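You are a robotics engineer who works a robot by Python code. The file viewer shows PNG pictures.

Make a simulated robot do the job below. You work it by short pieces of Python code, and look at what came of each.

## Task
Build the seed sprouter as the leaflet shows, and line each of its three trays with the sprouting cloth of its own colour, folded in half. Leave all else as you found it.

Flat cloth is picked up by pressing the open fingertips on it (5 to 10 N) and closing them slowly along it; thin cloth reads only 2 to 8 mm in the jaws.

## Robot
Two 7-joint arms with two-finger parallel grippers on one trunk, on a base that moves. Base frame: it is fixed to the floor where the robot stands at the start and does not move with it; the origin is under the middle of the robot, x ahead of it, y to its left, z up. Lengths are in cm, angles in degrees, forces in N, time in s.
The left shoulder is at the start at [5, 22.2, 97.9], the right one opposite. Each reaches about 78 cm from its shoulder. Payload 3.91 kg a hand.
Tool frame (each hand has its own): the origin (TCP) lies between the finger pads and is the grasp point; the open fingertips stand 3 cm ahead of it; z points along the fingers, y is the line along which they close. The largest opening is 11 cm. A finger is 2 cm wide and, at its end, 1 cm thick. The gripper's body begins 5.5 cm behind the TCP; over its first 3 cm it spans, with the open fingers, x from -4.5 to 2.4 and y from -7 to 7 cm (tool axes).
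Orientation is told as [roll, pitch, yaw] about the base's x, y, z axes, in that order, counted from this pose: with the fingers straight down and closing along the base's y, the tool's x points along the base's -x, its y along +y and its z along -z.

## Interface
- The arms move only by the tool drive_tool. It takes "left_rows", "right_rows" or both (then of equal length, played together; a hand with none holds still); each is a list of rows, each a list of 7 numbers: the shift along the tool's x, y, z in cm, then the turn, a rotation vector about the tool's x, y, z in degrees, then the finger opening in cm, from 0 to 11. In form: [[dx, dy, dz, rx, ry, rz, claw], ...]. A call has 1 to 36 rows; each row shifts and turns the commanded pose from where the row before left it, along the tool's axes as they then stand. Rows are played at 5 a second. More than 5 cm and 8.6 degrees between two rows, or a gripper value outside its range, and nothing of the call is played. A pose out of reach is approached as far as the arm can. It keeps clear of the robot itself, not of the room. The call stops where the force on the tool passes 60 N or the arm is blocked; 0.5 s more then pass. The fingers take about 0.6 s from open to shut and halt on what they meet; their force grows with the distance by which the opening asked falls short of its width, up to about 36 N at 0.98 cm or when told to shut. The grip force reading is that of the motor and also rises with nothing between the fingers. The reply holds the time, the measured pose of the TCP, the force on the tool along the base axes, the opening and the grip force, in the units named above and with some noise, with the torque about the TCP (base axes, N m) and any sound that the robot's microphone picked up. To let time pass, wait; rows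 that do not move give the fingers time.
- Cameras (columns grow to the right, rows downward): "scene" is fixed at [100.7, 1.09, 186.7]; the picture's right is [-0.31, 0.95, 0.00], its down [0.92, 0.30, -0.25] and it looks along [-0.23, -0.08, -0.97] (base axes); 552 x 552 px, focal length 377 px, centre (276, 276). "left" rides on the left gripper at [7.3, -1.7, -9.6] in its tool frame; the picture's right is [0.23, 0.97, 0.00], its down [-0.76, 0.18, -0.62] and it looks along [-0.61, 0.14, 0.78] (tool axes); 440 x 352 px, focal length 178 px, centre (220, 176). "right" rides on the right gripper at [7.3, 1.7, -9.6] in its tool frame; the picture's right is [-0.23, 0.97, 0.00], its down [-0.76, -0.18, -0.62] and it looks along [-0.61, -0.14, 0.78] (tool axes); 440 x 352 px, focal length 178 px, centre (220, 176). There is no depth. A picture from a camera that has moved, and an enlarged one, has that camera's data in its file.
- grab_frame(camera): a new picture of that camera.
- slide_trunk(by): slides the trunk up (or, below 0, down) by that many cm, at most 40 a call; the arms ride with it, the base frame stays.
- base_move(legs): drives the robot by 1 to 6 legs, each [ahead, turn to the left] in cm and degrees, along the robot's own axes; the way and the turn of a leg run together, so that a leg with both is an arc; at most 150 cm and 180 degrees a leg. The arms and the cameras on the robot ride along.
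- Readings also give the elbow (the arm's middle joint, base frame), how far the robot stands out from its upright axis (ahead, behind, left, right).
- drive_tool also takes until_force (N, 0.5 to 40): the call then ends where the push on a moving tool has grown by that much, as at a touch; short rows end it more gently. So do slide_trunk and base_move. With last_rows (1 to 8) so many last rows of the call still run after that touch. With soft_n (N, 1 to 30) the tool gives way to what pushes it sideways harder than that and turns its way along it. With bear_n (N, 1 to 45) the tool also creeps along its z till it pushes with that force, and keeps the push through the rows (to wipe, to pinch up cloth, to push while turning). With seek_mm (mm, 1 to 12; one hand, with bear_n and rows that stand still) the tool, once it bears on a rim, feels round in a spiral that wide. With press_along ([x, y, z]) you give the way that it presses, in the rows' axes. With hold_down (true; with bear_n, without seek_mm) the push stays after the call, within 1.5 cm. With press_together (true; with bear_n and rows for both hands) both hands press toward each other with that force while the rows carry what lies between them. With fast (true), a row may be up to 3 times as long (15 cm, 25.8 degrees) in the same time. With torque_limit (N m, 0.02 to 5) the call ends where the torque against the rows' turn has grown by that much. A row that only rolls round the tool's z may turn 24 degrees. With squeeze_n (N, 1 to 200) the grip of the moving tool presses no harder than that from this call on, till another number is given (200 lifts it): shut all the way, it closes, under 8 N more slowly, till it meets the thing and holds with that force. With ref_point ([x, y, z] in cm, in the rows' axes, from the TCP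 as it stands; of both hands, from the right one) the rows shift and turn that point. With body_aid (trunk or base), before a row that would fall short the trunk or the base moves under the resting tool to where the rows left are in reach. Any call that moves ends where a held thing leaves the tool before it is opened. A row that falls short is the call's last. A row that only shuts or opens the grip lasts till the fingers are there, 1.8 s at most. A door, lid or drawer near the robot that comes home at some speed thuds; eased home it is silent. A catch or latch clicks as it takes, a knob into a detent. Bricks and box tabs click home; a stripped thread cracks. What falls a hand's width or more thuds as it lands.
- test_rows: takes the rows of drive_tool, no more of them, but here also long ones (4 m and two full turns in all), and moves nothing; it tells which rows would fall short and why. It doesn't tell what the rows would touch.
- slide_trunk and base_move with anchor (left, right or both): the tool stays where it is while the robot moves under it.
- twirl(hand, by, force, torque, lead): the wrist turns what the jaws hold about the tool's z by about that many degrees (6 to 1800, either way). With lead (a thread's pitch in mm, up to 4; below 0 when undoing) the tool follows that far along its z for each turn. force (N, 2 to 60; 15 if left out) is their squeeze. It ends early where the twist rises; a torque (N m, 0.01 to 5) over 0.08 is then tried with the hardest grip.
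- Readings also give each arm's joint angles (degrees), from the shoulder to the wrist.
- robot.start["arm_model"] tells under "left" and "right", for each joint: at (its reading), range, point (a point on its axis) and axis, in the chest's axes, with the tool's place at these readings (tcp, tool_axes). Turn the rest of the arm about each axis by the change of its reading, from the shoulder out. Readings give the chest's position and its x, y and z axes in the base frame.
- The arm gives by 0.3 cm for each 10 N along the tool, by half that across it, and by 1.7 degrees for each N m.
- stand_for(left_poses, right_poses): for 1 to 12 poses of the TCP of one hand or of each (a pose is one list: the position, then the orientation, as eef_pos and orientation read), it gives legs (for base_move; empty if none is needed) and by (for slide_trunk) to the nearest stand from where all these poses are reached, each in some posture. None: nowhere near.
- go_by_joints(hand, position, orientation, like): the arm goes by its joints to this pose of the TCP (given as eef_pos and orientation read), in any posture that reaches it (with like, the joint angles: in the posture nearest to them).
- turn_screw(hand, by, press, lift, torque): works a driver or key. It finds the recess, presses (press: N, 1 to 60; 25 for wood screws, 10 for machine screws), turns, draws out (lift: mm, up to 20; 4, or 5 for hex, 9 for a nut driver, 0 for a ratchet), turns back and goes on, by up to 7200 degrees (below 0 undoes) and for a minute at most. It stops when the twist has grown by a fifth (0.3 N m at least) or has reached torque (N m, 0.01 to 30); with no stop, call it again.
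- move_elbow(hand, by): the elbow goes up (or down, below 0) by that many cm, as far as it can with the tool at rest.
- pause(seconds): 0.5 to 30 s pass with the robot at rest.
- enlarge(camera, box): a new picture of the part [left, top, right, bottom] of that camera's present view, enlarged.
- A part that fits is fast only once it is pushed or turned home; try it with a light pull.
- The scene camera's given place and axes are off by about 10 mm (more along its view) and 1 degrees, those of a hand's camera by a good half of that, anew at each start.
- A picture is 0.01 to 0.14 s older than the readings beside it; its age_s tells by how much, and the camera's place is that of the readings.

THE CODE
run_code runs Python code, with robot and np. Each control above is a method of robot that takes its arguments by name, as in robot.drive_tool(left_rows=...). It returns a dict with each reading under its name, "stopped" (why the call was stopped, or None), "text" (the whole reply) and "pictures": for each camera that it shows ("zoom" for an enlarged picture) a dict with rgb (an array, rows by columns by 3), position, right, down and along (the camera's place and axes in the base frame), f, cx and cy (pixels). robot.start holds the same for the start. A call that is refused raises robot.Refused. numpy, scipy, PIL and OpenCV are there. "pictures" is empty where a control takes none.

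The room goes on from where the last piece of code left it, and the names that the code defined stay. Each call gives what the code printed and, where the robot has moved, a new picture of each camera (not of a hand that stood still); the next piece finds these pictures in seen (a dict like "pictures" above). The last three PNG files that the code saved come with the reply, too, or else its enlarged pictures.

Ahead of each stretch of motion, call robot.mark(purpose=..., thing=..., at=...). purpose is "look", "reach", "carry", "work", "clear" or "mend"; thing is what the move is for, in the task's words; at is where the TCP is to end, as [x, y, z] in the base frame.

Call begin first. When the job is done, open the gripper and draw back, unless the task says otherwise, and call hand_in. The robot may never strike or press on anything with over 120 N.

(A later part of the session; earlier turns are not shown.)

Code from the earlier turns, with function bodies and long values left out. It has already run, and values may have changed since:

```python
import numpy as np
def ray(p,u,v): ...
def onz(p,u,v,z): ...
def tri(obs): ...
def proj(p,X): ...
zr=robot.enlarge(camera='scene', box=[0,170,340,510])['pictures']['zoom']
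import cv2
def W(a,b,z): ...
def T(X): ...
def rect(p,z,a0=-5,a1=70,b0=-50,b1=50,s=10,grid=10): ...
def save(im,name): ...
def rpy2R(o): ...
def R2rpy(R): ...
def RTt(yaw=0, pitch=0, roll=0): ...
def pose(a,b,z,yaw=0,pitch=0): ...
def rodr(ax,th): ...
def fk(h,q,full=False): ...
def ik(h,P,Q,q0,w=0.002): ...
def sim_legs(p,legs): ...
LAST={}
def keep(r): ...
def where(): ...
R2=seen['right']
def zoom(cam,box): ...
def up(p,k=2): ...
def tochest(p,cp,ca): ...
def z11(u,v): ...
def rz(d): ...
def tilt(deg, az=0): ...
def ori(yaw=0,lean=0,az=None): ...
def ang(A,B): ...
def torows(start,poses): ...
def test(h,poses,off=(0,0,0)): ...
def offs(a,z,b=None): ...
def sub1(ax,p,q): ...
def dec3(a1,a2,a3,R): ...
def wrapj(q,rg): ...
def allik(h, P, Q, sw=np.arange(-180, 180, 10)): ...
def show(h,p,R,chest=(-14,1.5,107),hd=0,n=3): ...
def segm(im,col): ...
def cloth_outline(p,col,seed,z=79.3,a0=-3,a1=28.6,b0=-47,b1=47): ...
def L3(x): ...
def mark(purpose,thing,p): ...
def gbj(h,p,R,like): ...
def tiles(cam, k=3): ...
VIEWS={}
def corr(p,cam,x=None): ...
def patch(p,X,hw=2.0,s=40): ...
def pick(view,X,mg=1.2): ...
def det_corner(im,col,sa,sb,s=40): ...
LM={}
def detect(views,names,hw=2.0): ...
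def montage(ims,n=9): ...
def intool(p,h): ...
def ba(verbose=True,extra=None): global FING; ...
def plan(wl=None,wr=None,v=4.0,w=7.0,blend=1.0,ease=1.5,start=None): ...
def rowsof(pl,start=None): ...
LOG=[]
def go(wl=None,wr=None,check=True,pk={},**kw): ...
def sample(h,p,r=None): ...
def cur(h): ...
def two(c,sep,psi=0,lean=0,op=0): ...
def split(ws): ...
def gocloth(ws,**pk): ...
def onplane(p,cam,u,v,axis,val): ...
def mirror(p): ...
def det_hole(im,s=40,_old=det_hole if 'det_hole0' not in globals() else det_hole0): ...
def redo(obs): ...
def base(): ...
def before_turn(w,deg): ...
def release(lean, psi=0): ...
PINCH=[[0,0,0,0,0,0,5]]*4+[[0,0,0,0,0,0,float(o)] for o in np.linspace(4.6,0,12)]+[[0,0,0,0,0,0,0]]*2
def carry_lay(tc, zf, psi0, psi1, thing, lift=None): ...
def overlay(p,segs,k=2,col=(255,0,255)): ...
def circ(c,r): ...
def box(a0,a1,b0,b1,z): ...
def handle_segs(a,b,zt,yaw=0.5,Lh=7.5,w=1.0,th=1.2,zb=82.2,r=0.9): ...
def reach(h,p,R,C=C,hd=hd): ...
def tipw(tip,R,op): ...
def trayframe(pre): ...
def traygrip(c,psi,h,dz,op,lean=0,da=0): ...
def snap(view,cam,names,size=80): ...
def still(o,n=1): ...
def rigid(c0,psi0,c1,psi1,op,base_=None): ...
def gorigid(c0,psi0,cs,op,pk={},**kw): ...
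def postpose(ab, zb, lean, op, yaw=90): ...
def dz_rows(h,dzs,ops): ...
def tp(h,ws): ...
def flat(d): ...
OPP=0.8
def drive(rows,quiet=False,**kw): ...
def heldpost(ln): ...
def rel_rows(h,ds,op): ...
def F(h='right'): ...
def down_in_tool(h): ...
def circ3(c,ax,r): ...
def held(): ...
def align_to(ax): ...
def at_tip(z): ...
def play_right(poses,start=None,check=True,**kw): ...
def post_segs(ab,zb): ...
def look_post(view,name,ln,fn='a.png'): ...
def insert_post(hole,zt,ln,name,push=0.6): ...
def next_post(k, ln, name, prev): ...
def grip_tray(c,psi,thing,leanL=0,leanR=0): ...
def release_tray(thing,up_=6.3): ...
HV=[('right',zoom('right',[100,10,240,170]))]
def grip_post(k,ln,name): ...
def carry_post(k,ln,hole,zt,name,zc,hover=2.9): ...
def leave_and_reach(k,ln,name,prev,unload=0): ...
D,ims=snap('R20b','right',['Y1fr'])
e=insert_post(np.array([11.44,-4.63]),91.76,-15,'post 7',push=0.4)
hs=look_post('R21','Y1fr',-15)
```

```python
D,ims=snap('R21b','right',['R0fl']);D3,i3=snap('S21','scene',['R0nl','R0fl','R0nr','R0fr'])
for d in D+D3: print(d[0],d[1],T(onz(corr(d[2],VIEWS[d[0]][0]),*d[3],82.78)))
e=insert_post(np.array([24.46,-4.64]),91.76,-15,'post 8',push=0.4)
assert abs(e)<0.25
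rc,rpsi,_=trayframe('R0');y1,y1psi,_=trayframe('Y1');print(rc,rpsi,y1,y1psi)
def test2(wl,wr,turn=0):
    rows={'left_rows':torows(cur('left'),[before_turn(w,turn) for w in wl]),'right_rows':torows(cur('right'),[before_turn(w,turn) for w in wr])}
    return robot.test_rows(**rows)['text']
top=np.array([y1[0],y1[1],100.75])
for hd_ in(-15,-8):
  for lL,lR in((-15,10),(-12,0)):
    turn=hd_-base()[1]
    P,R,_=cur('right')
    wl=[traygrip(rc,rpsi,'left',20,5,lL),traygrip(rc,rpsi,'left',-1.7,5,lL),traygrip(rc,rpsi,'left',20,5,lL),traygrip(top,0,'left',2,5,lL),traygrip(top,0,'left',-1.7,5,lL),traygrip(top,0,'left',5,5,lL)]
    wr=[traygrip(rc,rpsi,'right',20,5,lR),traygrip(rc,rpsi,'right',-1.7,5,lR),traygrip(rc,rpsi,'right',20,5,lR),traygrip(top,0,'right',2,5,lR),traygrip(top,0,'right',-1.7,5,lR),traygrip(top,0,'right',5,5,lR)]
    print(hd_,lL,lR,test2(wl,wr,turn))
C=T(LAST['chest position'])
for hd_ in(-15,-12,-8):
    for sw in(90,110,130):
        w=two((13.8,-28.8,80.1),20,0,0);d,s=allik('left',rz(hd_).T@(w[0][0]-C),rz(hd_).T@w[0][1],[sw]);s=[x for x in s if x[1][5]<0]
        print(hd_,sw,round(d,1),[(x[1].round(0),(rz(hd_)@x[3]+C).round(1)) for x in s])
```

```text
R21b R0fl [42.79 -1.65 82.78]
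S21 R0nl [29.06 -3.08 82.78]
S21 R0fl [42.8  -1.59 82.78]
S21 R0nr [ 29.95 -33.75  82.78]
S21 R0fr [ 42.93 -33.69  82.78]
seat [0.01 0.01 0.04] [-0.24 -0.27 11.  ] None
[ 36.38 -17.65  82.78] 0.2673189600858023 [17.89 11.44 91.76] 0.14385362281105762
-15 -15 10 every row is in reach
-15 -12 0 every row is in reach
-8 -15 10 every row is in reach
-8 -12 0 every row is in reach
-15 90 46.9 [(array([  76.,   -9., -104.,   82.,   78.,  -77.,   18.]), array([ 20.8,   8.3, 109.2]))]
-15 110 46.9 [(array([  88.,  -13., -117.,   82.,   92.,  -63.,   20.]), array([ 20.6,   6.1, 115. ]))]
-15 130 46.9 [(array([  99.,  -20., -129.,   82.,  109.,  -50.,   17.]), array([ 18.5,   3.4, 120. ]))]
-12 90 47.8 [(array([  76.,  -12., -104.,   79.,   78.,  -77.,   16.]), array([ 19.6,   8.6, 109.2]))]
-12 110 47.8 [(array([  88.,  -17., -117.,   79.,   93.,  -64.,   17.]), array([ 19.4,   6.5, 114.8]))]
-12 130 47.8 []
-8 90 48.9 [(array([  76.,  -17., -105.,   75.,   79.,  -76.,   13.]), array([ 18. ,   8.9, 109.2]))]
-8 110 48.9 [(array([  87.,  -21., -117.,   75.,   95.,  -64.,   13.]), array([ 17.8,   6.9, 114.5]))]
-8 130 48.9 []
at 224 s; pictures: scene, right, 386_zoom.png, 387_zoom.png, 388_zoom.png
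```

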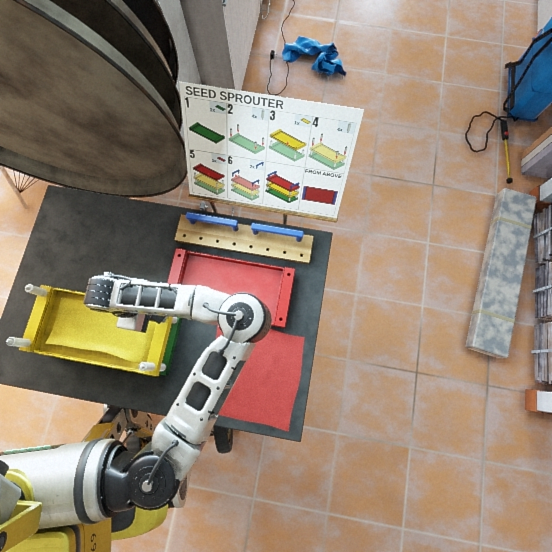

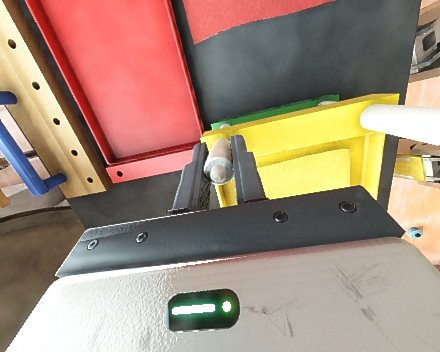

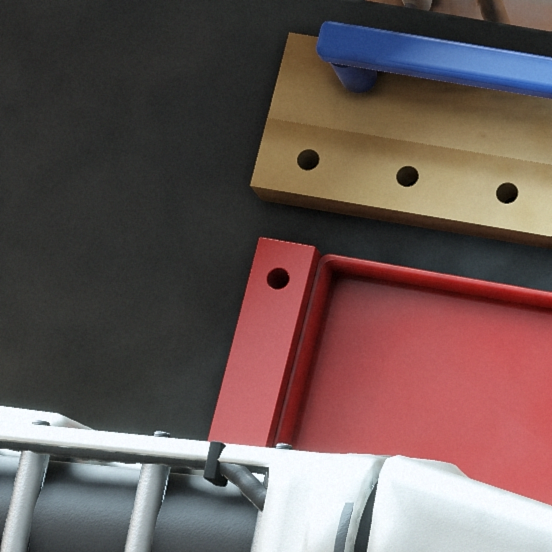

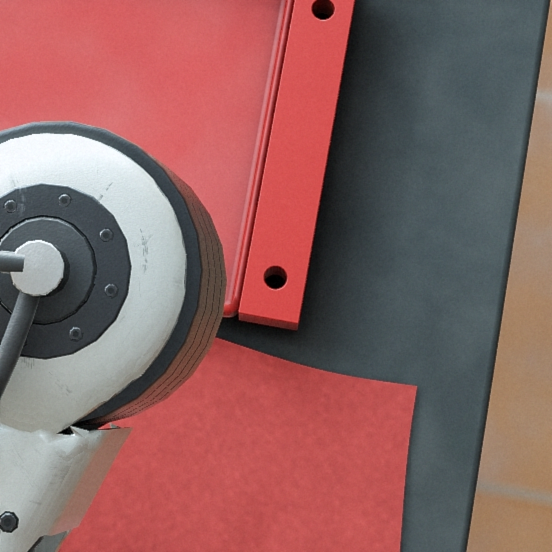

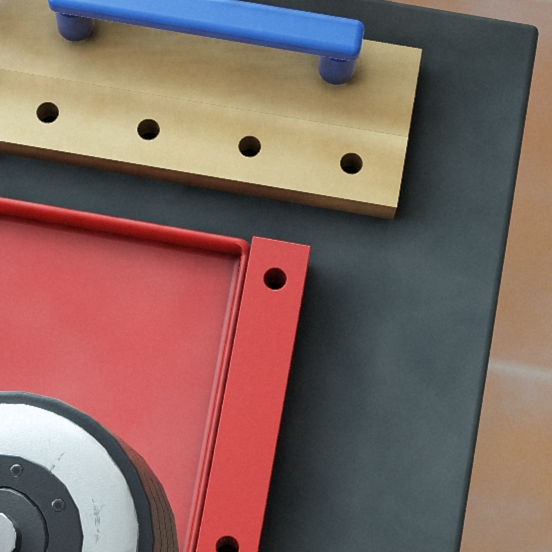

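```python
TURN=-15.5-base()[1];lL,lR=-15,8
gl=before_turn(traygrip(rc,rpsi,'left',19.5,5,lL),TURN);gr=before_turn(traygrip(rc,rpsi,'right',19.5,5,lR),TURN)
P,R,_=cur('right');sag=max(0,F()[2]+1.0)*0.04;PL,RL,oL=cur('left')
pre=[(P-[0,0,0.05],R,OPP),(P,R,2.6),(P,R,3.2)]
pl=plan([(PL+[0.5,-0.5,0.3],RL,5),(PL+[2,-3,1],RL,5),gl],[(P+[0,0,6.3],R,3.2),(P+[2.5,0,8.5],R,3.4),gr],start={'right':(P,R,3.2)},v=[2.5,3,4],w=7.5,blend=1.2)
rows={'right_rows':torows((P-[0,0,sag],R),pre+pl['right']),'left_rows':torows((PL,RL),[(PL,RL,5)]*3+pl['left'])}
t=robot.test_rows(**rows)['text'];print(t,len(rows['left_rows']),gl[0],gr[0]);assert 'every row' in t
mark('reach','red tray',traygrip(rc,rpsi,'right',-1.7,5,lR)[0]);r=drive(rows)
assert not r['stopped']
r=keep(robot.base_move(legs=[[0,TURN]]));print(r['stopped'],r['time']);where()
zs4=zoom('scene',[0,255,190,400]);segs=sum([post_segs(LM['Y1'+n],91.76) for n in('nl','fl','nr','fr')],[])
save(overlay(corr(zs4,'scene'),segs,2),'a.png')
```

```text
every row is in reach 17 [ 30.56  27.19 105.18] [ 47.11   0.07 105.25]
t 228.7 stopped None []
None 230.8
base [-15.19   1.76] -16.3 chest [-15.25   1.61 116.79]
left [ 37.1   -2.31 105.17] [-0.  14.9 -0.4] open 5.04 grip 0.0 F [-0.69 -1.32 -0.1 ] q [98.7, 18.8, -92.4, 60.9, 109.9, -102.2, 59.8] elbow [ 25.24  21.   121.1 ]
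right [ 35.94 -33.8  105.21] [-0.  -8.  -0.2] open 4.88 grip 0.1 F [-1.54  0.52 -0.1 ] q [100.6, 29.0, -95.1, 63.1, 95.8, -86.7, 18.0] elbow [  5.37 -40.75 121.6 ]
at 231 s; pictures: scene, right, left, a.png
```

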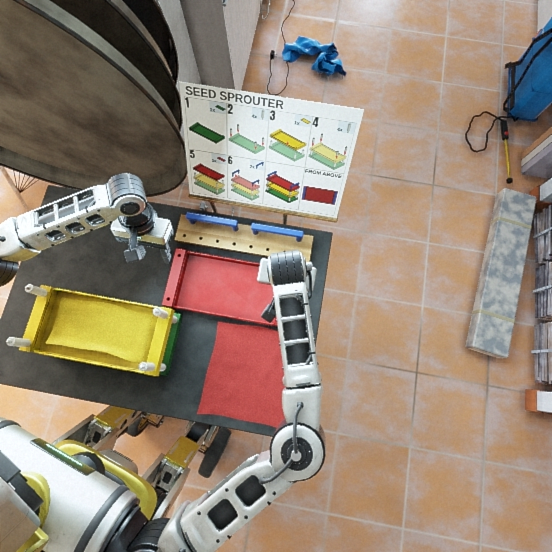

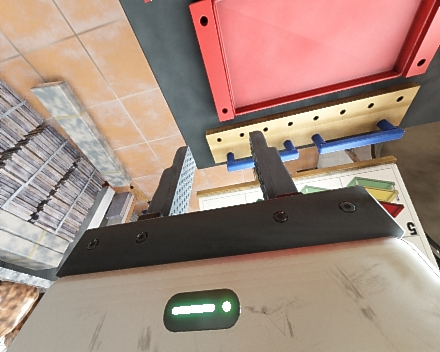

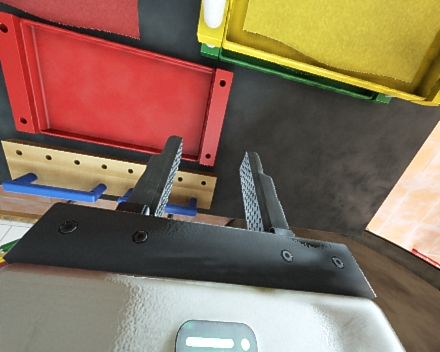

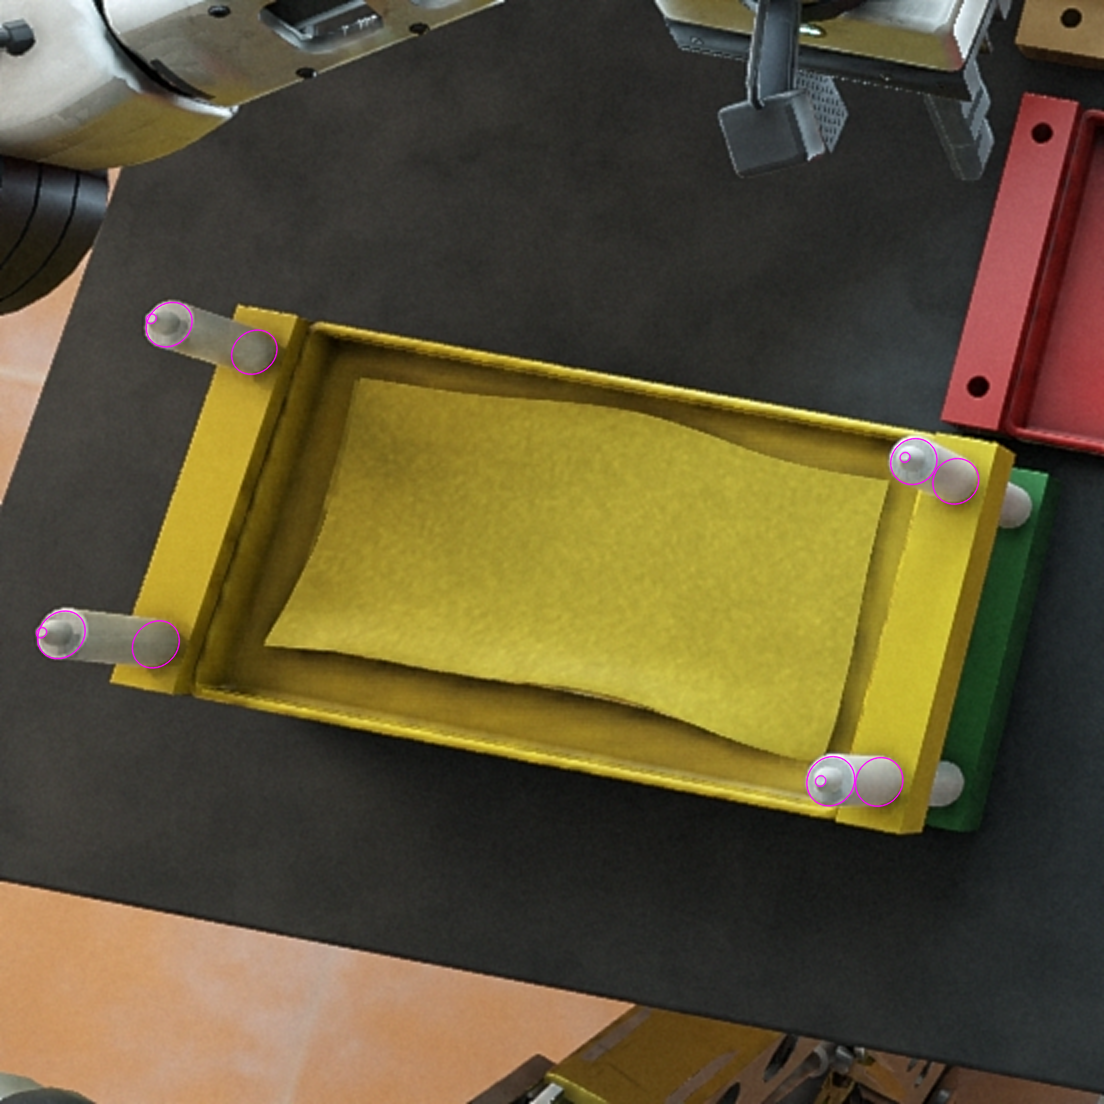

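```python
D1,i1=snap('L22','left',['R0nl','R0fl','R0fr','R0nr']);D2,i2=snap('R22','right',['R0nr','R0fr','R0fl'])
for d in D1+D2: print(d[0],d[1],T(onz(corr(d[2],VIEWS[d[0]][0]),*d[3],82.78))-LM[d[1]])
HV.append(('right',zoom('right',[215,100,415,200])));HV.append(('left',zoom('left',[0,140,210,230])))
def grip_tray(c,psi,thing,leanL=0,leanR=0,v=3.5):
    wl=[traygrip(c,psi,'left',3.0,5,leanL),traygrip(c,psi,'left',-1.7,5,leanL)];wr=[traygrip(c,psi,'right',3.0,5,leanR),traygrip(c,psi,'right',-1.7,5,leanR)]
    pl=plan(wl,wr,v=[v,2])
    for h in pl: P,R,_=pl[h][-1];pl[h]+=[(P,R,4.0),(P,R,3.3),(P,R,2.0)]
    rows=rowsof(pl);t=robot.test_rows(**rows)['text'];assert 'every row' in t,t
    mark('reach',thing,wl[-1][0]);r=drive(rows);print(LAST['left_opening'],LAST['right_opening'],F('left'),F('right'))
    assert not r['stopped'] and 2.9<LAST['left_opening']<3.5 and 2.9<LAST['right_opening']<3.5
grip_tray(rc,rpsi,'red tray',lL,lR);where()
```

```text
L22 R0nl [-0.07  0.06  0.  ]
L22 R0fl [-0.06  0.08  0.  ]
L22 R0fr [0.   0.08 0.  ]
R22 R0nr [ 0.03 -0.02  0.  ]
R22 R0fr [-0.01 -0.02  0.  ]
R22 R0fl [ 0.01 -0.17  0.  ]
t 234.0 stopped None []
3.15 3.15 [-0.51  1.38  2.4 ] [-1.35  1.2   1.3 ]
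base [-15.19   1.75] -16.4 chest [-15.26   1.58 117.  ]
left [36.92 -1.86 84.01] [ 0.2 15.   0.4] open 3.15 grip 35.6 F [-0.51  1.38  2.4 ] q [77.6, 16.5, -97.9, 55.3, 99.0, -82.6, 53.9] elbow [ 24.79  19.96 110.5 ]
right [ 35.97 -33.63  83.98] [-0.1 -7.9  0.3] open 3.15 grip 35.8 F [-1.35  1.2   1.3 ] q [78.7, 25.4, -98.9, 56.6, 86.5, -65.4, 16.6] elbow [  6.38 -39.27 111.3 ]
at 234 s; pictures: scene, right, left, 407_zoom.png, 408_zoom.png, 409_zoom.png
```

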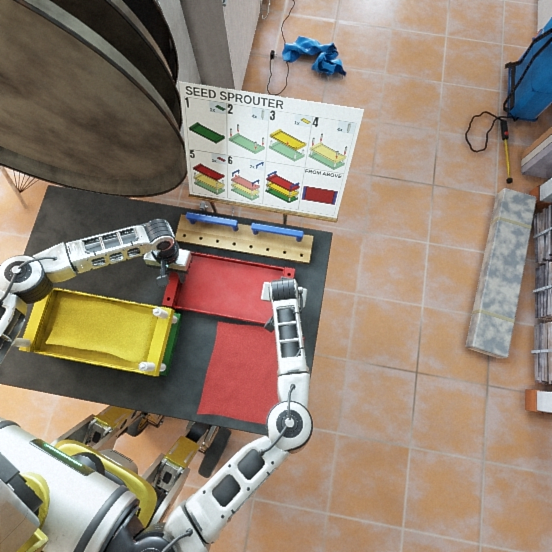

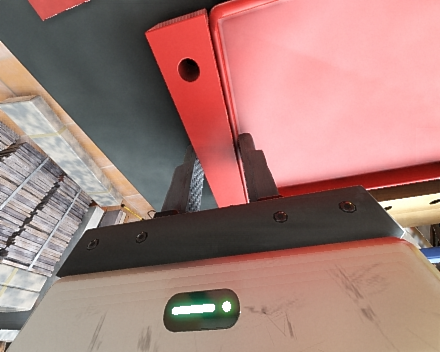

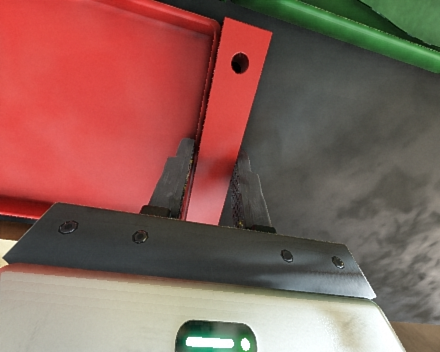

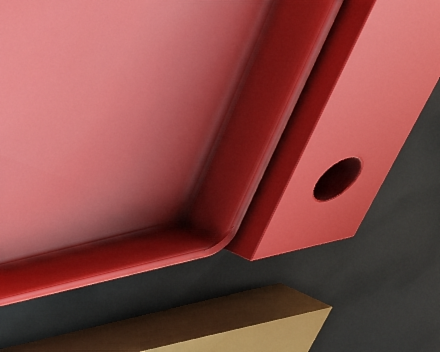

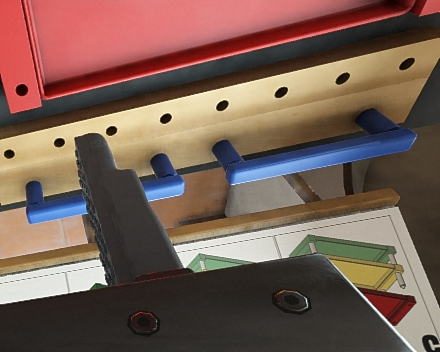

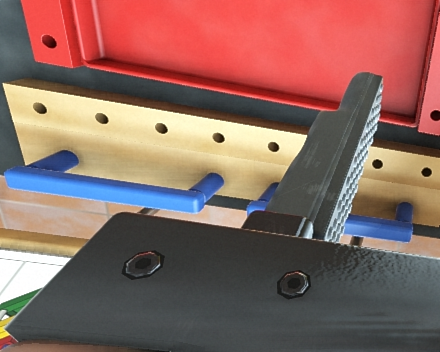

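```python
ZR=91.76+8.99
mark('carry','red tray',traygrip(top,y1psi,'left',-1.7,5,lL)[0])
r=gorigid(rc,rpsi,[((rc[0]+0.7,rc[1],rc[2]+4.5),rpsi),((rc[0]+0.7,rc[1]+0.3,ZR+4.6),rpsi),((y1[0]+0.06,y1[1]+0.02,ZR+4.6),y1psi),((y1[0]+0.06,y1[1]+0.02,ZR+1.8),y1psi)],2.0,pk=dict(v=[2,3,3,1.5],blend=0.9,ease=2));where()
for n in('nl','fl','nr','fr'): LM['Rh'+n]=np.r_[LM['Y1'+n][:2],ZR+1.8]
D1,i1=snap('L23','left',['Rhnl','Rhfl']);D2,i2=snap('R23','right',['Rhnr','Rhfr']);D3,i3=snap('S23','scene',['Rhnl','Rhfl','Rhnr','Rhfr'])
for d in D1+D2+D3: print(d[0],d[1],T(onz(corr(d[2],VIEWS[d[0]][0]),*d[3],ZR+1.8))-LM[d[1]])
save(cv2.resize(montage(i1+i2+i3,4),None,fx=2,fy=2),'c.png')
```

```text
t 239.2 stopped None []
base [-15.19   1.76] -16.4 chest [-15.25   1.59 116.73]
left [ 18.46  27.24 103.76] [ 0.  14.9  0.1] open 3.15 grip 36.3 F [-1.19 -2.06  1.4 ] q [100.2, 90.2, -88.0, 129.3, 110.7, -107.5, 59.0] elbow [  5.79  49.65 117.1 ]
right [ 17.49  -4.47 103.88] [-0.2 -7.8 -0.1] open 3.15 grip 36.0 F [ 0.59  4.97 -1.8 ] q [106.5, 11.1, -93.0, 111.7, 97.4, -83.6, 84.2] elbow [  9.62 -32.66 125.  ]
L23 Rhnl [-0.05  0.06  0.  ]
R23 Rhnr [0.01 0.01 0.  ]
R23 Rhfr [0.1  0.02 0.  ]
S23 Rhfl [ 0.03 -0.09  0.  ]
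S23 Rhnr [-0.25  1.33  0.  ]
S23 Rhfr [-0.07 -0.09  0.  ]
at 239 s; pictures: scene, right, left, c.png
```

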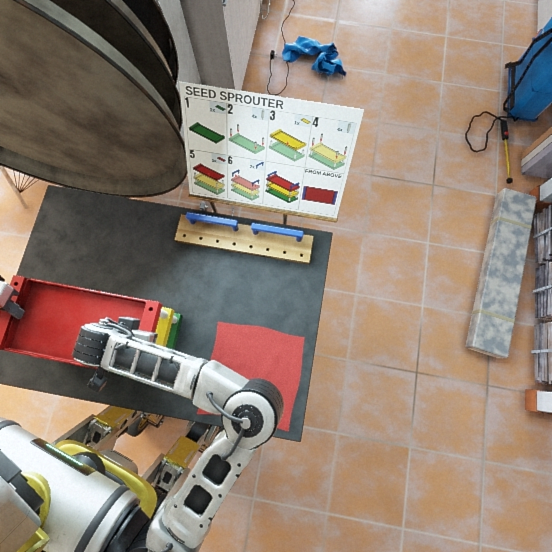

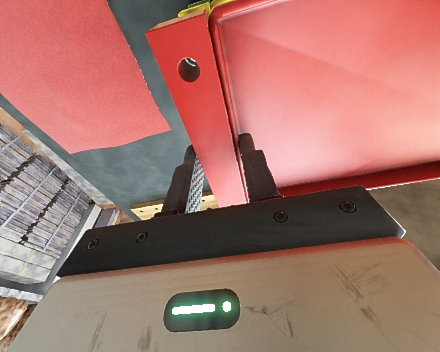

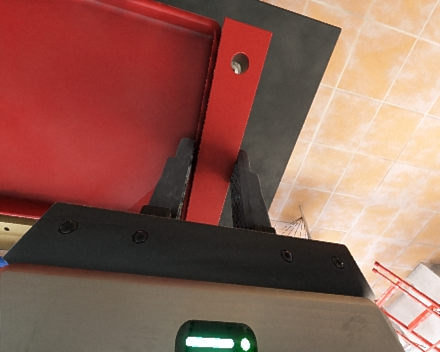

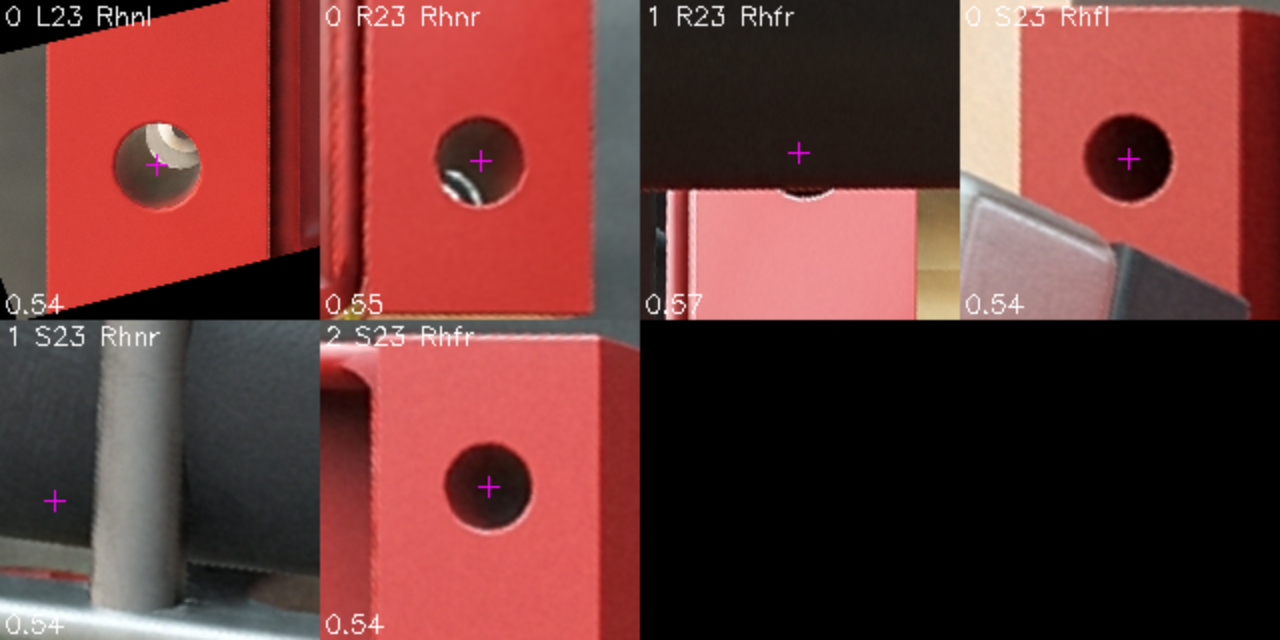

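```python
z0={h:cur(h)[0][2] for h in('left','right')}
mark('work','red tray',cur('left')[0]-[0,0,1.8])
zs_=[0.2,0.5,0.8,1.1,1.4,1.7,2.0,2.15,2.15]
r=drive({h+'_rows':rel_rows(h,[(0.02,0.0,-z) for z in zs_],2.0) for h in('left','right')},until_force=18)
print({h:(round(z0[h]-cur(h)[0][2],2),cur(h)[0][2],F(h)) for h in z0})
assert min(z0[h]-cur(h)[0][2] for h in z0)>1.5
release_tray('red tray',6.0);where()
for n in('nl','fl','nr','fr'): LM['R1'+n]=np.r_[LM['Y1'+n][:2],ZR]
D1,i1=snap('L24','left',['R1nl','R1fl']);D2,i2=snap('R24','right',['R1nr','R1fr']);D3,i3=snap('S24','scene',['R1fl','R1nr','R1fr'])
for d in D1+D2+D3: print(d[0],d[1],T(onz(corr(d[2],VIEWS[d[0]][0]),*d[3],ZR))-LM[d[1]])
save(montage(i1+i2+i3,8),'c.png')
zrc=zoom('scene',[185,305,320,440])
for nm,p in(('S',corr(zr,'scene')),('R2',corr(R2,'right'))):
    c,cs,(A,B)=cloth_outline(p,'red',(15,-29),z=79.9,a1=27.6);print(nm,c,cs.round(1).tolist())
    for b in(-19,-24,-29,-34,-39): m=np.abs(B-b)<0.3;print('  b',b,A[m].min().round(2),A[m].max().round(2),((A[m].min()+A[m].max())/2).round(2))
    m=np.abs(A-13.8)<0.3;print('  mid',B[m].min(),B[m].max())
save(rect(corr(zrc,'scene'),79.9,-2,30,-45,-10,s=20,grid=2),'a.png')
```

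```text
t 241.2 stopped None []
{'left': (np.float64(1.75), np.float64(101.96000000000001), array([-4.09, -0.34, 14.6 ])), 'right': (np.float64(1.82), np.float64(102.10000000000001), array([2.27, 2.51, 8.2 ]))}
t 243.4 stopped None []
base [-15.19   1.75] -16.4 chest [-15.27   1.58 116.85]
left [ 18.57  27.26 108.23] [ 0.1 14.9 -0. ] open 5.04 grip 0.1 F [-0.07  0.21 -2.  ] q [103.1, 87.7, -81.7, 126.5, 117.1, -114.5, 61.8] elbow [  6.84  49.2  117.9 ]
right [ 17.45  -4.51 108.08] [-0.  -8.2  0.2] open 5.04 grip 0.0 F [-0.47  1.68 -1.3 ] q [110.2, 11.7, -88.9, 109.9, 102.3, -86.9, 82.0] elbow [  8.8  -32.75 127.1 ]
L24 R1nl [-0.04  0.11  0.  ]
L24 R1fl [-0.02  0.08  0.  ]
R24 R1nr [ 0.01 -0.01  0.  ]
R24 R1fr [ 0.04 -0.07  0.  ]
S24 R1fl [ 0.11 -0.06  0.  ]
S24 R1nr [-1.19 -0.38  0.  ]
S24 R1fr [-0.04 -0.1   0.  ]
S [ 14.13 -28.9  625.26] [[1.3, -16.0], [1.3, -41.0], [26.4, -41.1], [26.2, -16.4]]
  b -19 1.55 26.35 13.95
  b -24 1.9 26.7 14.3
  b -29 1.75 26.9 14.32
  b -34 1.85 26.65 14.25
  b -39 1.4 26.45 13.93
  mid -41.8 -16.299999999999997
R2 [ 14.42 -28.84 632.39] [[1.5, -16.0], [1.6, -41.0], [26.4, -40.9], [26.6, -16.3]]
  b -19 1.65 26.85 14.25
  b -24 2.0 27.2 14.6
  b -29 1.85 27.6 14.73
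  b -34 1.95 27.15 14.55
  b -39 1.5 26.6 14.05
  mid -41.75 -16.35
at 243 s; pictures: scene, right, left, c.png, a.png
```

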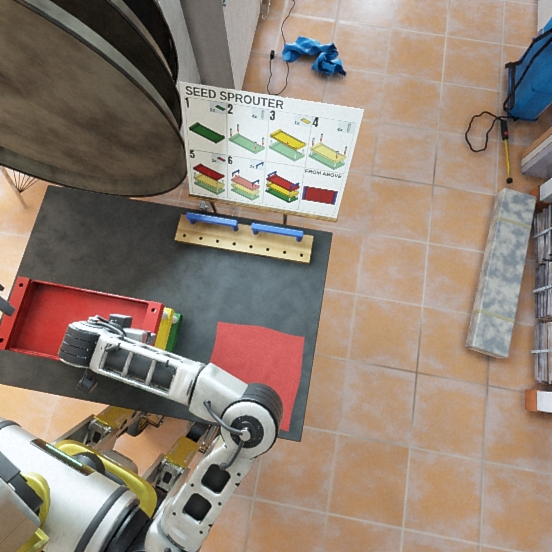

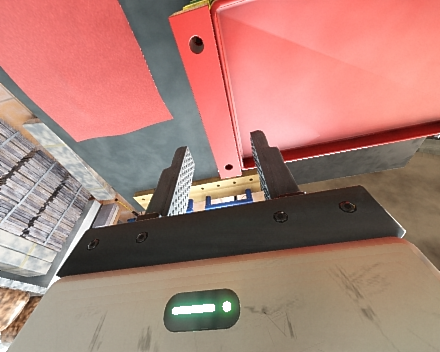

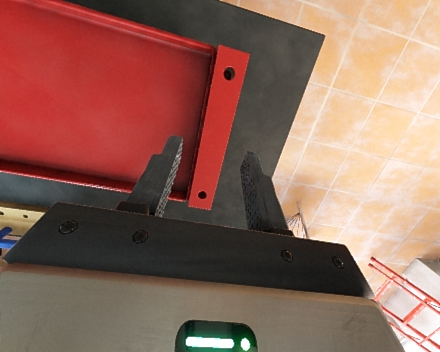

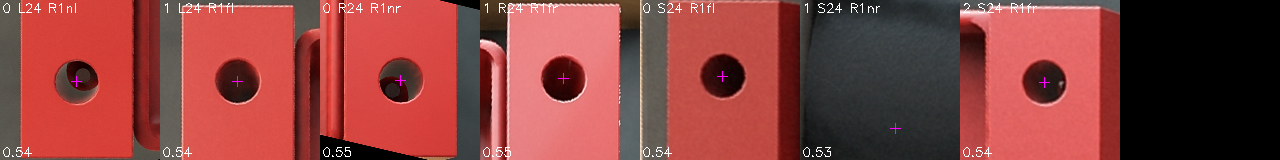

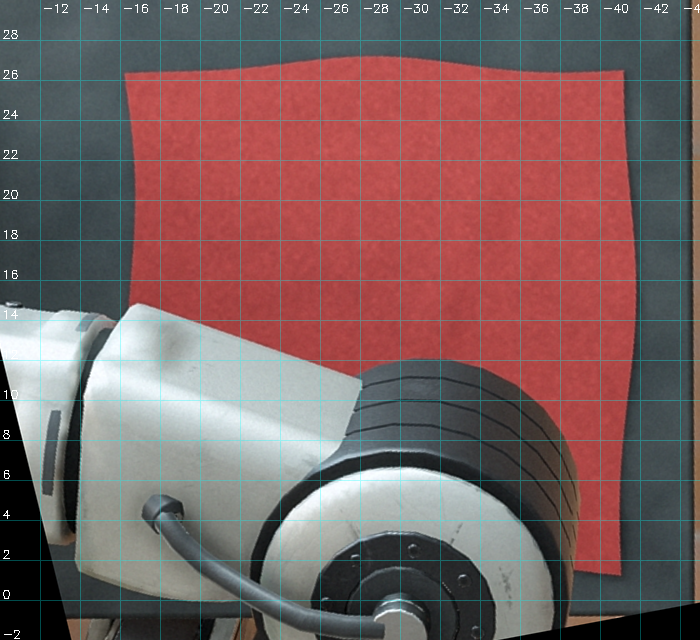

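```python
zc_=corr(zs4,'scene')
for uv in[(738,178),(720,108),(823,152),(806,88)]: print([ (T(onz(zc_,uv[0]/2,uv[1]/2,z))-[37.1,-2.3,105.15]).round(1) for z in(115,117,119)])
PL,RL,_=cur('left');P,R,_=cur('right')
wl=[((17.5,20,109),ori(-10,-9,0),5),((13.9,-19.2,108),ori(-85),5),((13.9,-19.1,96),ori(-89.8),5)]
wr=[((17.5,-11,109),ori(12,5,0),5),((13.95,-39.2,104),ori(85),5),((13.95,-39.2,96),ori(90.2),5)]
mark('reach','red cloth',(13.9,-19.1,83))
r=go(wl,wr,pk=dict(v=[3.5,4,3],w=7.5,blend=1.0));where()
```

```text
[array([-5.8,  0.1,  9.8]), array([-6.2, -0.8, 11.8]), array([-6.6, -1.7, 13.8])]
[array([-3.5,  1.4,  9.8]), array([-4. ,  0.5, 11.8]), array([-4.4, -0.5, 13.8])]
[array([-4.4, -2.5,  9.8]), array([-4.8, -3.3, 11.8]), array([-5.3, -4.2, 13.8])]
[array([-2.3, -1.3,  9.8]), array([-2.8, -2.2, 11.8]), array([-3.3, -3.1, 13.8])]
t 247.4 stopped None []
base [-15.19   1.75] -16.4 chest [-15.25   1.59 116.79]
left [ 14.05 -19.17  95.99] [ -0.1  -0.2 -89.8] open 5.04 grip 0.1 F [-0.18  0.13  0.5 ] q [93.0, -6.3, -96.2, 88.8, 93.2, -83.3, 21.1] elbow [ 22.48   8.36 118.1 ]
right [ 13.82 -39.2   95.79] [ 0.5 -0.1 90.1] open 5.04 grip 0.0 F [-1.27  1.79  0.7 ] q [89.5, 69.6, -93.3, 113.2, 88.6, -87.0, -62.7] elbow [-12.47 -50.69 116.6 ]
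at 247 s; pictures: scene, right, left
```

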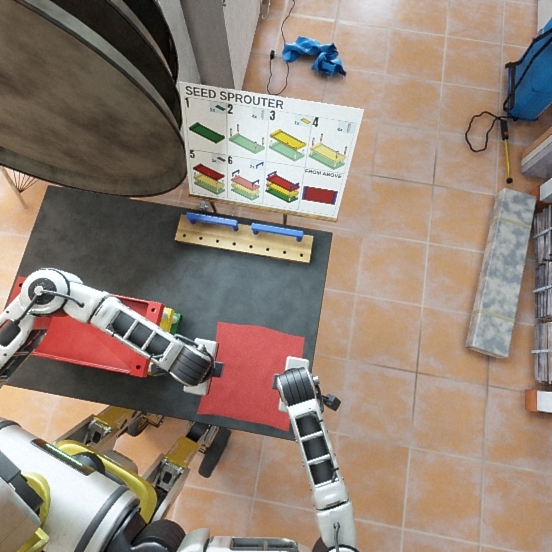

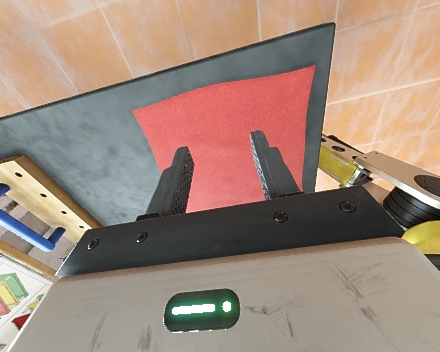

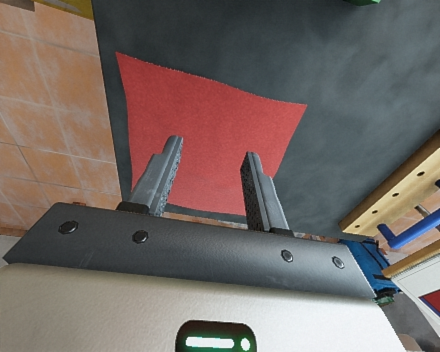

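```python
D1,i1=snap('L25','left',['red_nl','red_fl']);D2,i2=snap('R25','right',['red_nr','red_fr'])
for d in D1+D2: print(d[0],d[1],T(onz(corr(d[2],VIEWS[d[0]][0]),*d[3],79.95)))
r=keep(robot.move_elbow(hand='left',by=5));print(r['stopped']);where()
def fore_clear():
    P,R,_=cur('left');Wr=P-19*R[:,2];E=T(LAST['left_elbow']);d=(E-Wr)/np.linalg.norm(E-Wr)
    pts=np.array([[a,-6.1,100.8] for a in np.linspace(9.4,26.4,35)]);return np.linalg.norm(np.cross(pts-Wr,d),axis=1).min()
r=go([((13.92,-19.1,86.5),ori(-89.8),5)],[((13.95,-39.2,86.5),ori(90.2),5)],pk=dict(v=2.5));where();print(fore_clear())
```

```text
L25 red_nl [  1.01 -16.04  79.95]
L25 red_fl [ 26.24 -16.16  79.95]
R25 red_nr [  1.18 -40.9   79.95]
R25 red_fr [ 26.43 -41.11  79.95]
None
base [-15.19   1.75] -16.4 chest [-15.25   1.58 116.78]
left [ 14.04 -19.2   96.04] [ -0.1  -0.2 -89.8] open 5.04 grip 0.1 F [-0.31  0.65 -0.2 ] q [102.5, -8.1, -105.0, 88.8, 103.3, -73.7, 19.7] elbow [ 21.48   7.7  122.6 ]
right [ 13.83 -39.2   95.83] [ 0.4 -0.1 90. ] open 5.04 grip 0.1 F [-1.22  2.09  1.1 ] q [89.5, 69.6, -93.2, 113.2, 88.7, -87.0, -62.6] elbow [-12.47 -50.69 116.6 ]
t 249.8 stopped None []
base [-15.19   1.75] -16.4 chest [-15.25   1.57 116.8 ]
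left [ 13.98 -19.19  86.54] [ -0.2  -0.2 -89.8] open 5.04 grip 0.1 F [-0.82 -0.09  1.5 ] q [93.2, -11.5, -115.0, 84.7, 96.1, -64.6, 20.5] elbow [ 21.26   6.11 117.6 ]
right [ 13.82 -39.23  86.46] [-0.1 -0.2 90.6] open 5.04 grip 0.1 F [-0.15  1.84  0.5 ] q [78.1, 67.1, -97.8, 109.2, 79.3, -73.8, -62.8] elbow [-11.52 -50.42 113.8 ]
9.82945971179781
at 250 s; pictures: scene, right, left, 444_zoom.png, 446_zoom.png, 447_zoom.png
```

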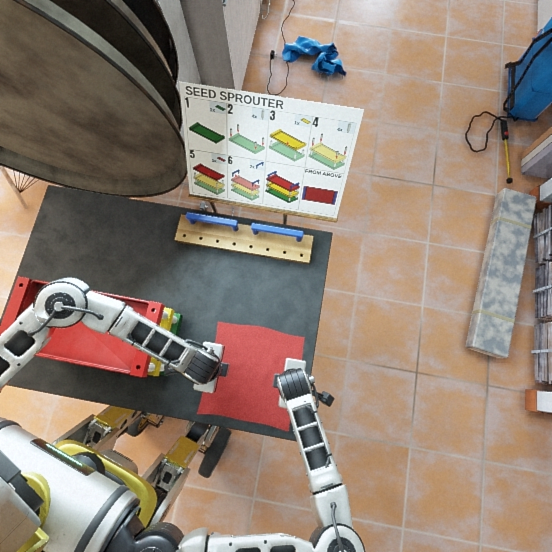

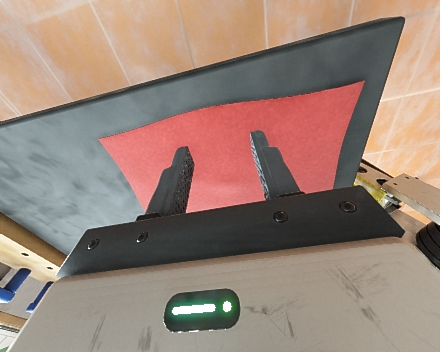

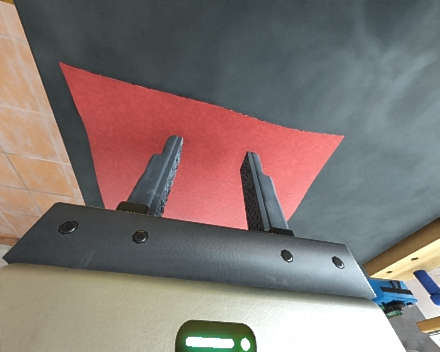

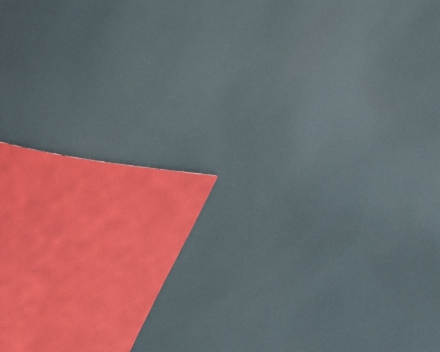

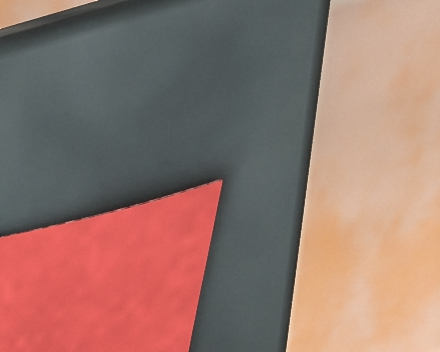

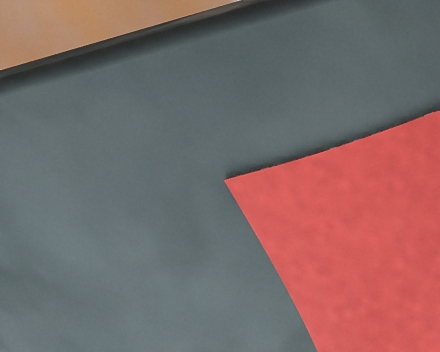

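```python
mark('reach','red cloth',(13.8,-19.1,83))
r=go([((13.8,-19.1,83.55),ori(-89.8),5)],[((13.9,-39.2,83.55),ori(90.2),5)],pk=dict(v=2))
mark('work','red cloth',(13.8,-19.1,83))
r=drive(dict(left_rows=PINCH,right_rows=PINCH),bear_n=7);where();print(fore_clear())
def reach2(h,w,C,hd):
    d,s=allik(h,rz(hd).T@(w[0]-np.array(C)),rz(hd).T@w[1]);s=[x for x in s if x[1][5]<0 and 50<=x[0]<=140]
    if not s: return 'd=%.0f NONE'%d
    b=max(s,key=lambda x:x[2]);at90=[x for x in s if x[0]==100]
    return 'd=%.0f sw%d mg%.0f (sw100 %s)'%(d,b[0],b[2],'%.0f'%at90[0][2] if at90 else '-')
for C,hd_,sg in[((-15.25,1.6,117),17,-1),((-15.25,1.6,124),17,-1),((-15.25,1.6,124),0,-1),((-27,1.6,117),5,1),((-27,1.6,124),10,1),((-15.25,1.6,124),17,1)]:
    print(C,hd_,sg)
    for da,z,l in[(6.4,112.7,20),(6.0,109,20),(0.6,104.3,25),(-4.5,99.5,30)]:
        w=two((17.9+sg*da,11.1,z),20.2,0,sg*l);print('   ',reach2('left',w[0],C,hd_),'|',reach2('right',w[1],C,hd_))
```

```text
t 250.8 stopped None []
t 261.2 stopped None []
base [-15.19   1.75] -16.4 chest [-15.33   1.63 116.8 ]
left [ 13.84 -19.21  83.14] [  0.4   0.4 -89.8] open 0.23 grip 24.8 F [0.07 0.5  7.5 ] q [88.7, -13.3, -117.7, 81.2, 92.9, -63.3, 20.6] elbow [ 20.75   5.37 115.2 ]
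right [ 13.73 -39.18  83.02] [ 0.1  0.5 89.9] open 0.26 grip 16.8 F [-2.74  1.39  5.3 ] q [73.7, 65.0, -98.8, 106.3, 75.7, -69.9, -61.5] elbow [-10.78 -50.12 112.5 ]
7.310977503875037
(-15.25, 1.6, 117) 17 -1
    d=40 sw120 mg18 (sw100 7) | d=34 sw100 mg22 (sw100 22)
    d=39 sw120 mg23 (sw100 11) | d=33 sw100 mg26 (sw100 26)
    d=44 sw130 mg22 (sw100 9) | d=37 sw110 mg28 (sw100 25)
    d=50 sw130 mg19 (sw100 6) | d=42 sw110 mg29 (sw100 23)
(-15.25, 1.6, 124) 17 -1
    d=37 sw120 mg27 (sw100 15) | d=31 sw100 mg30 (sw100 30)
    d=37 sw120 mg29 (sw100 18) | d=31 sw110 mg35 (sw100 33)
    d=44 sw120 mg28 (sw100 16) | d=36 sw110 mg33 (sw100 32)
    d=51 sw120 mg22 (sw100 12) | d=42 sw110 mg32 (sw100 29)
(-15.25, 1.6, 124) 0 -1
    d=31 sw110 mg25 (sw100 18) | d=38 sw110 mg31 (sw100 25)
    d=30 sw110 mg25 (sw100 22) | d=37 sw110 mg35 (sw100 28)
    d=37 sw110 mg27 (sw100 20) | d=43 sw110 mg33 (sw100 27)
    d=44 sw110 mg24 (sw100 17) | d=49 sw110 mg28 (sw100 23)
(-27, 1.6, 117) 5 1
    d=44 sw110 mg37 (sw100 30) | d=46 sw120 mg36 (sw100 23)
    d=42 sw110 mg36 (sw100 33) | d=44 sw120 mg36 (sw100 26)
    d=34 sw100 mg38 (sw100 38) | d=37 sw120 mg36 (sw100 26)
    d=27 sw100 mg40 (sw100 40) | d=31 sw120 mg34 (sw100 24)
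(-27, 1.6, 124) 10 1
    d=44 sw110 mg38 (sw100 36) | d=42 sw110 mg35 (sw100 28)
    d=43 sw100 mg39 (sw100 39) | d=41 sw110 mg38 (sw100 31)
    d=35 sw100 mg44 (sw100 44) | d=34 sw110 mg37 (sw100 30)
    d=29 sw100 mg39 (sw100 39) | d=30 sw110 mg33 (sw100 26)
(-15.25, 1.6, 124) 17 1
    d=35 sw110 mg42 (sw100 34) | d=30 sw120 mg34 (sw100 20)
    d=34 sw110 mg39 (sw100 37) | d=29 sw110 mg32 (sw100 23)
    d=26 sw100 mg39 (sw100 39) | d=23 sw120 mg32 (sw100 19)
    d=20 NONE | d=21 NONE
at 261 s; pictures: scene, right, left
```

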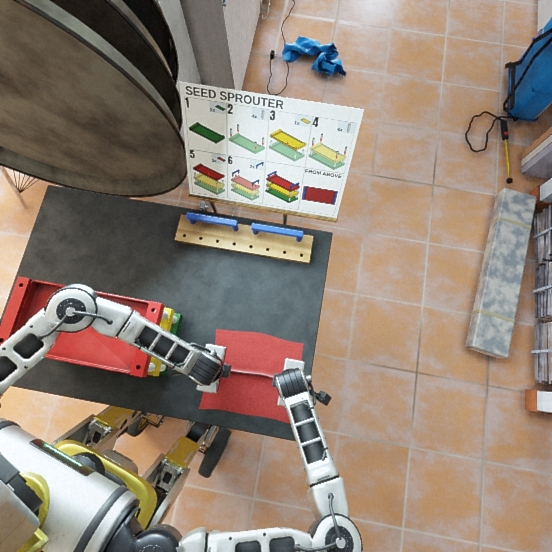

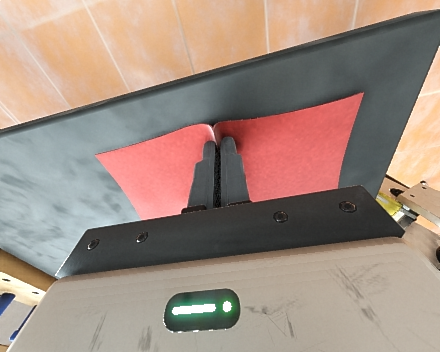

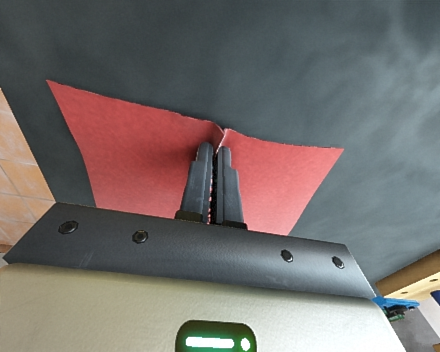

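```python
save(np.hstack([up(zoom('left',[150,85,290,197]),1.7),up(zoom('right',[150,85,290,197]),1.7)]),'a.png');print(LOG[-1][-500:])
cl,cr=cur('left')[0],cur('right')[0];sep=np.linalg.norm(cl-cr)+0.15;c0=(cl+cr)/2
r1,r1psi,_=trayframe('R1');a,b=r1[0],r1[1]-0.3;zf=ZR-3.0;TURN=33.0
lay=[two((a-6.4,b,zf+15.3),sep,r1psi,-20),two((a-6.0,b,zf+11.2),sep,r1psi,-22),two((a-3.9,b,zf+9.3),sep,r1psi,-24),two((a-0.6,b,zf+6.5),sep,r1psi,-27),two((a+2.4,b,zf+3.7),sep,r1psi,-30),two((a+4.5,b,zf+1.7),sep,r1psi,-30)]
pre=[[before_turn(w,TURN) for w in x] for x in lay]
up1=[two((c0[0],c0[1],88),sep,0.2,0),two((c0[0],c0[1]-0.5,zf+15.5),sep,-3,-5)]
wl,wr=split(up1+pre)
rel=[(w[0]-6*w[1][:,2],w[1],2) for w in pre[-1]]
print(robot.test_rows(left_rows=torows(cur('left'),wl+[rel[0]]),right_rows=torows(cur('right'),wr+[rel[1]]))['text'])
```

```text
ght_joint angles: [73.7, 65.0, -98.8, 106.3, 75.7, -69.9, -61.5]
right_elbow: [125.6, 19.5, 112.5]
left joints allow a turn about the tool's z of: [190.0, -150.0]
right joints allow a turn about the tool's z of: [230.0, -110.0]
trunk travel left (down, up): [-41.0, 7.3]
robot x, y, heading: [137.1, -31.27, 171.5]
stands out: [45.0, 29.0, 29.0, 55.0]
chest position: [137.22, -31.13, 116.8]
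chest axes: [[-0.9896, 0.1435, 0.0009], [-0.1435, -0.9896, -0.0004], [0.0008, -0.0006, 1.0]]
stops so far: 1
every row is in reach
at 261 s; pictures: scene, a.png
```

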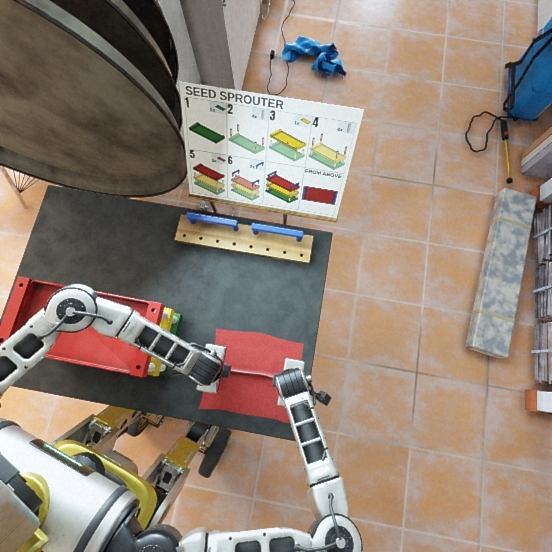

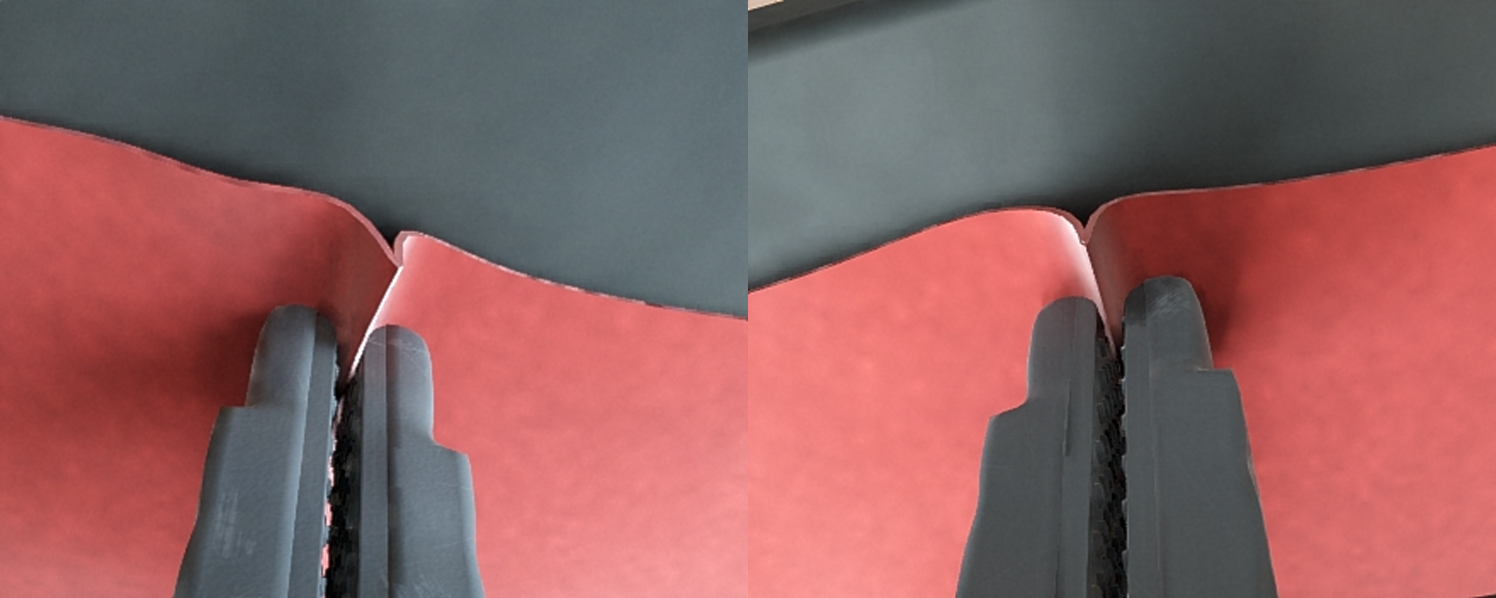

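```python
mark('carry','red cloth',lay[0][0][0])
r=gocloth(up1+[pre[0]],v=[2,3,2.5],w=6,blend=1.3,ease=2.5);print(LAST['left_opening'],LAST['right_opening'],LAST['left_finger_force'],LAST['right_finger_force'])
assert not r['stopped'] and min(LAST['left_opening'],LAST['right_opening'])>0.15
r=keep(robot.base_move(legs=[[0,TURN]]));print(r['stopped'],r['time']);where()
print('tips',[cur(h)[0]+3*cur(h)[1][:,2] for h in('left','right')])
zl5_=zoom('left',[150,20,330,180]);zr5_=zoom('right',[120,10,300,170]);save(np.hstack([up(zl5_,2),up(zr5_,2)]),'a.png')
```

```text
t 266.8 stopped None []
0.23 0.26 25.2 16.3
None 269.2
base [-15.16   1.37] 17.9 chest [-15.25   1.58 116.78]
left [ 12.23  21.73 115.61] [-20.1  -0.3 -88.5] open 0.23 grip 25.9 F [ 0.28 -3.77  0.7 ] q [118.1, 30.8, -92.1, 102.5, 133.9, -107.1, -29.9] elbow [  0.92  44.37 129.2 ]
right [ 12.3    1.37 115.65] [19.9 -0.6 91.2] open 0.26 grip 16.2 F [-0.48  3.8  -1.3 ] q [125.2, 37.1, -94.1, 116.9, 142.4, -89.9, 6.6] elbow [ 20.74 -27.44 131.  ]
tips [array([ 11.14,  21.81, 112.74]), array([ 11.41,   1.38, 112.87])]
at 270 s; pictures: scene, right, left, a.png
```

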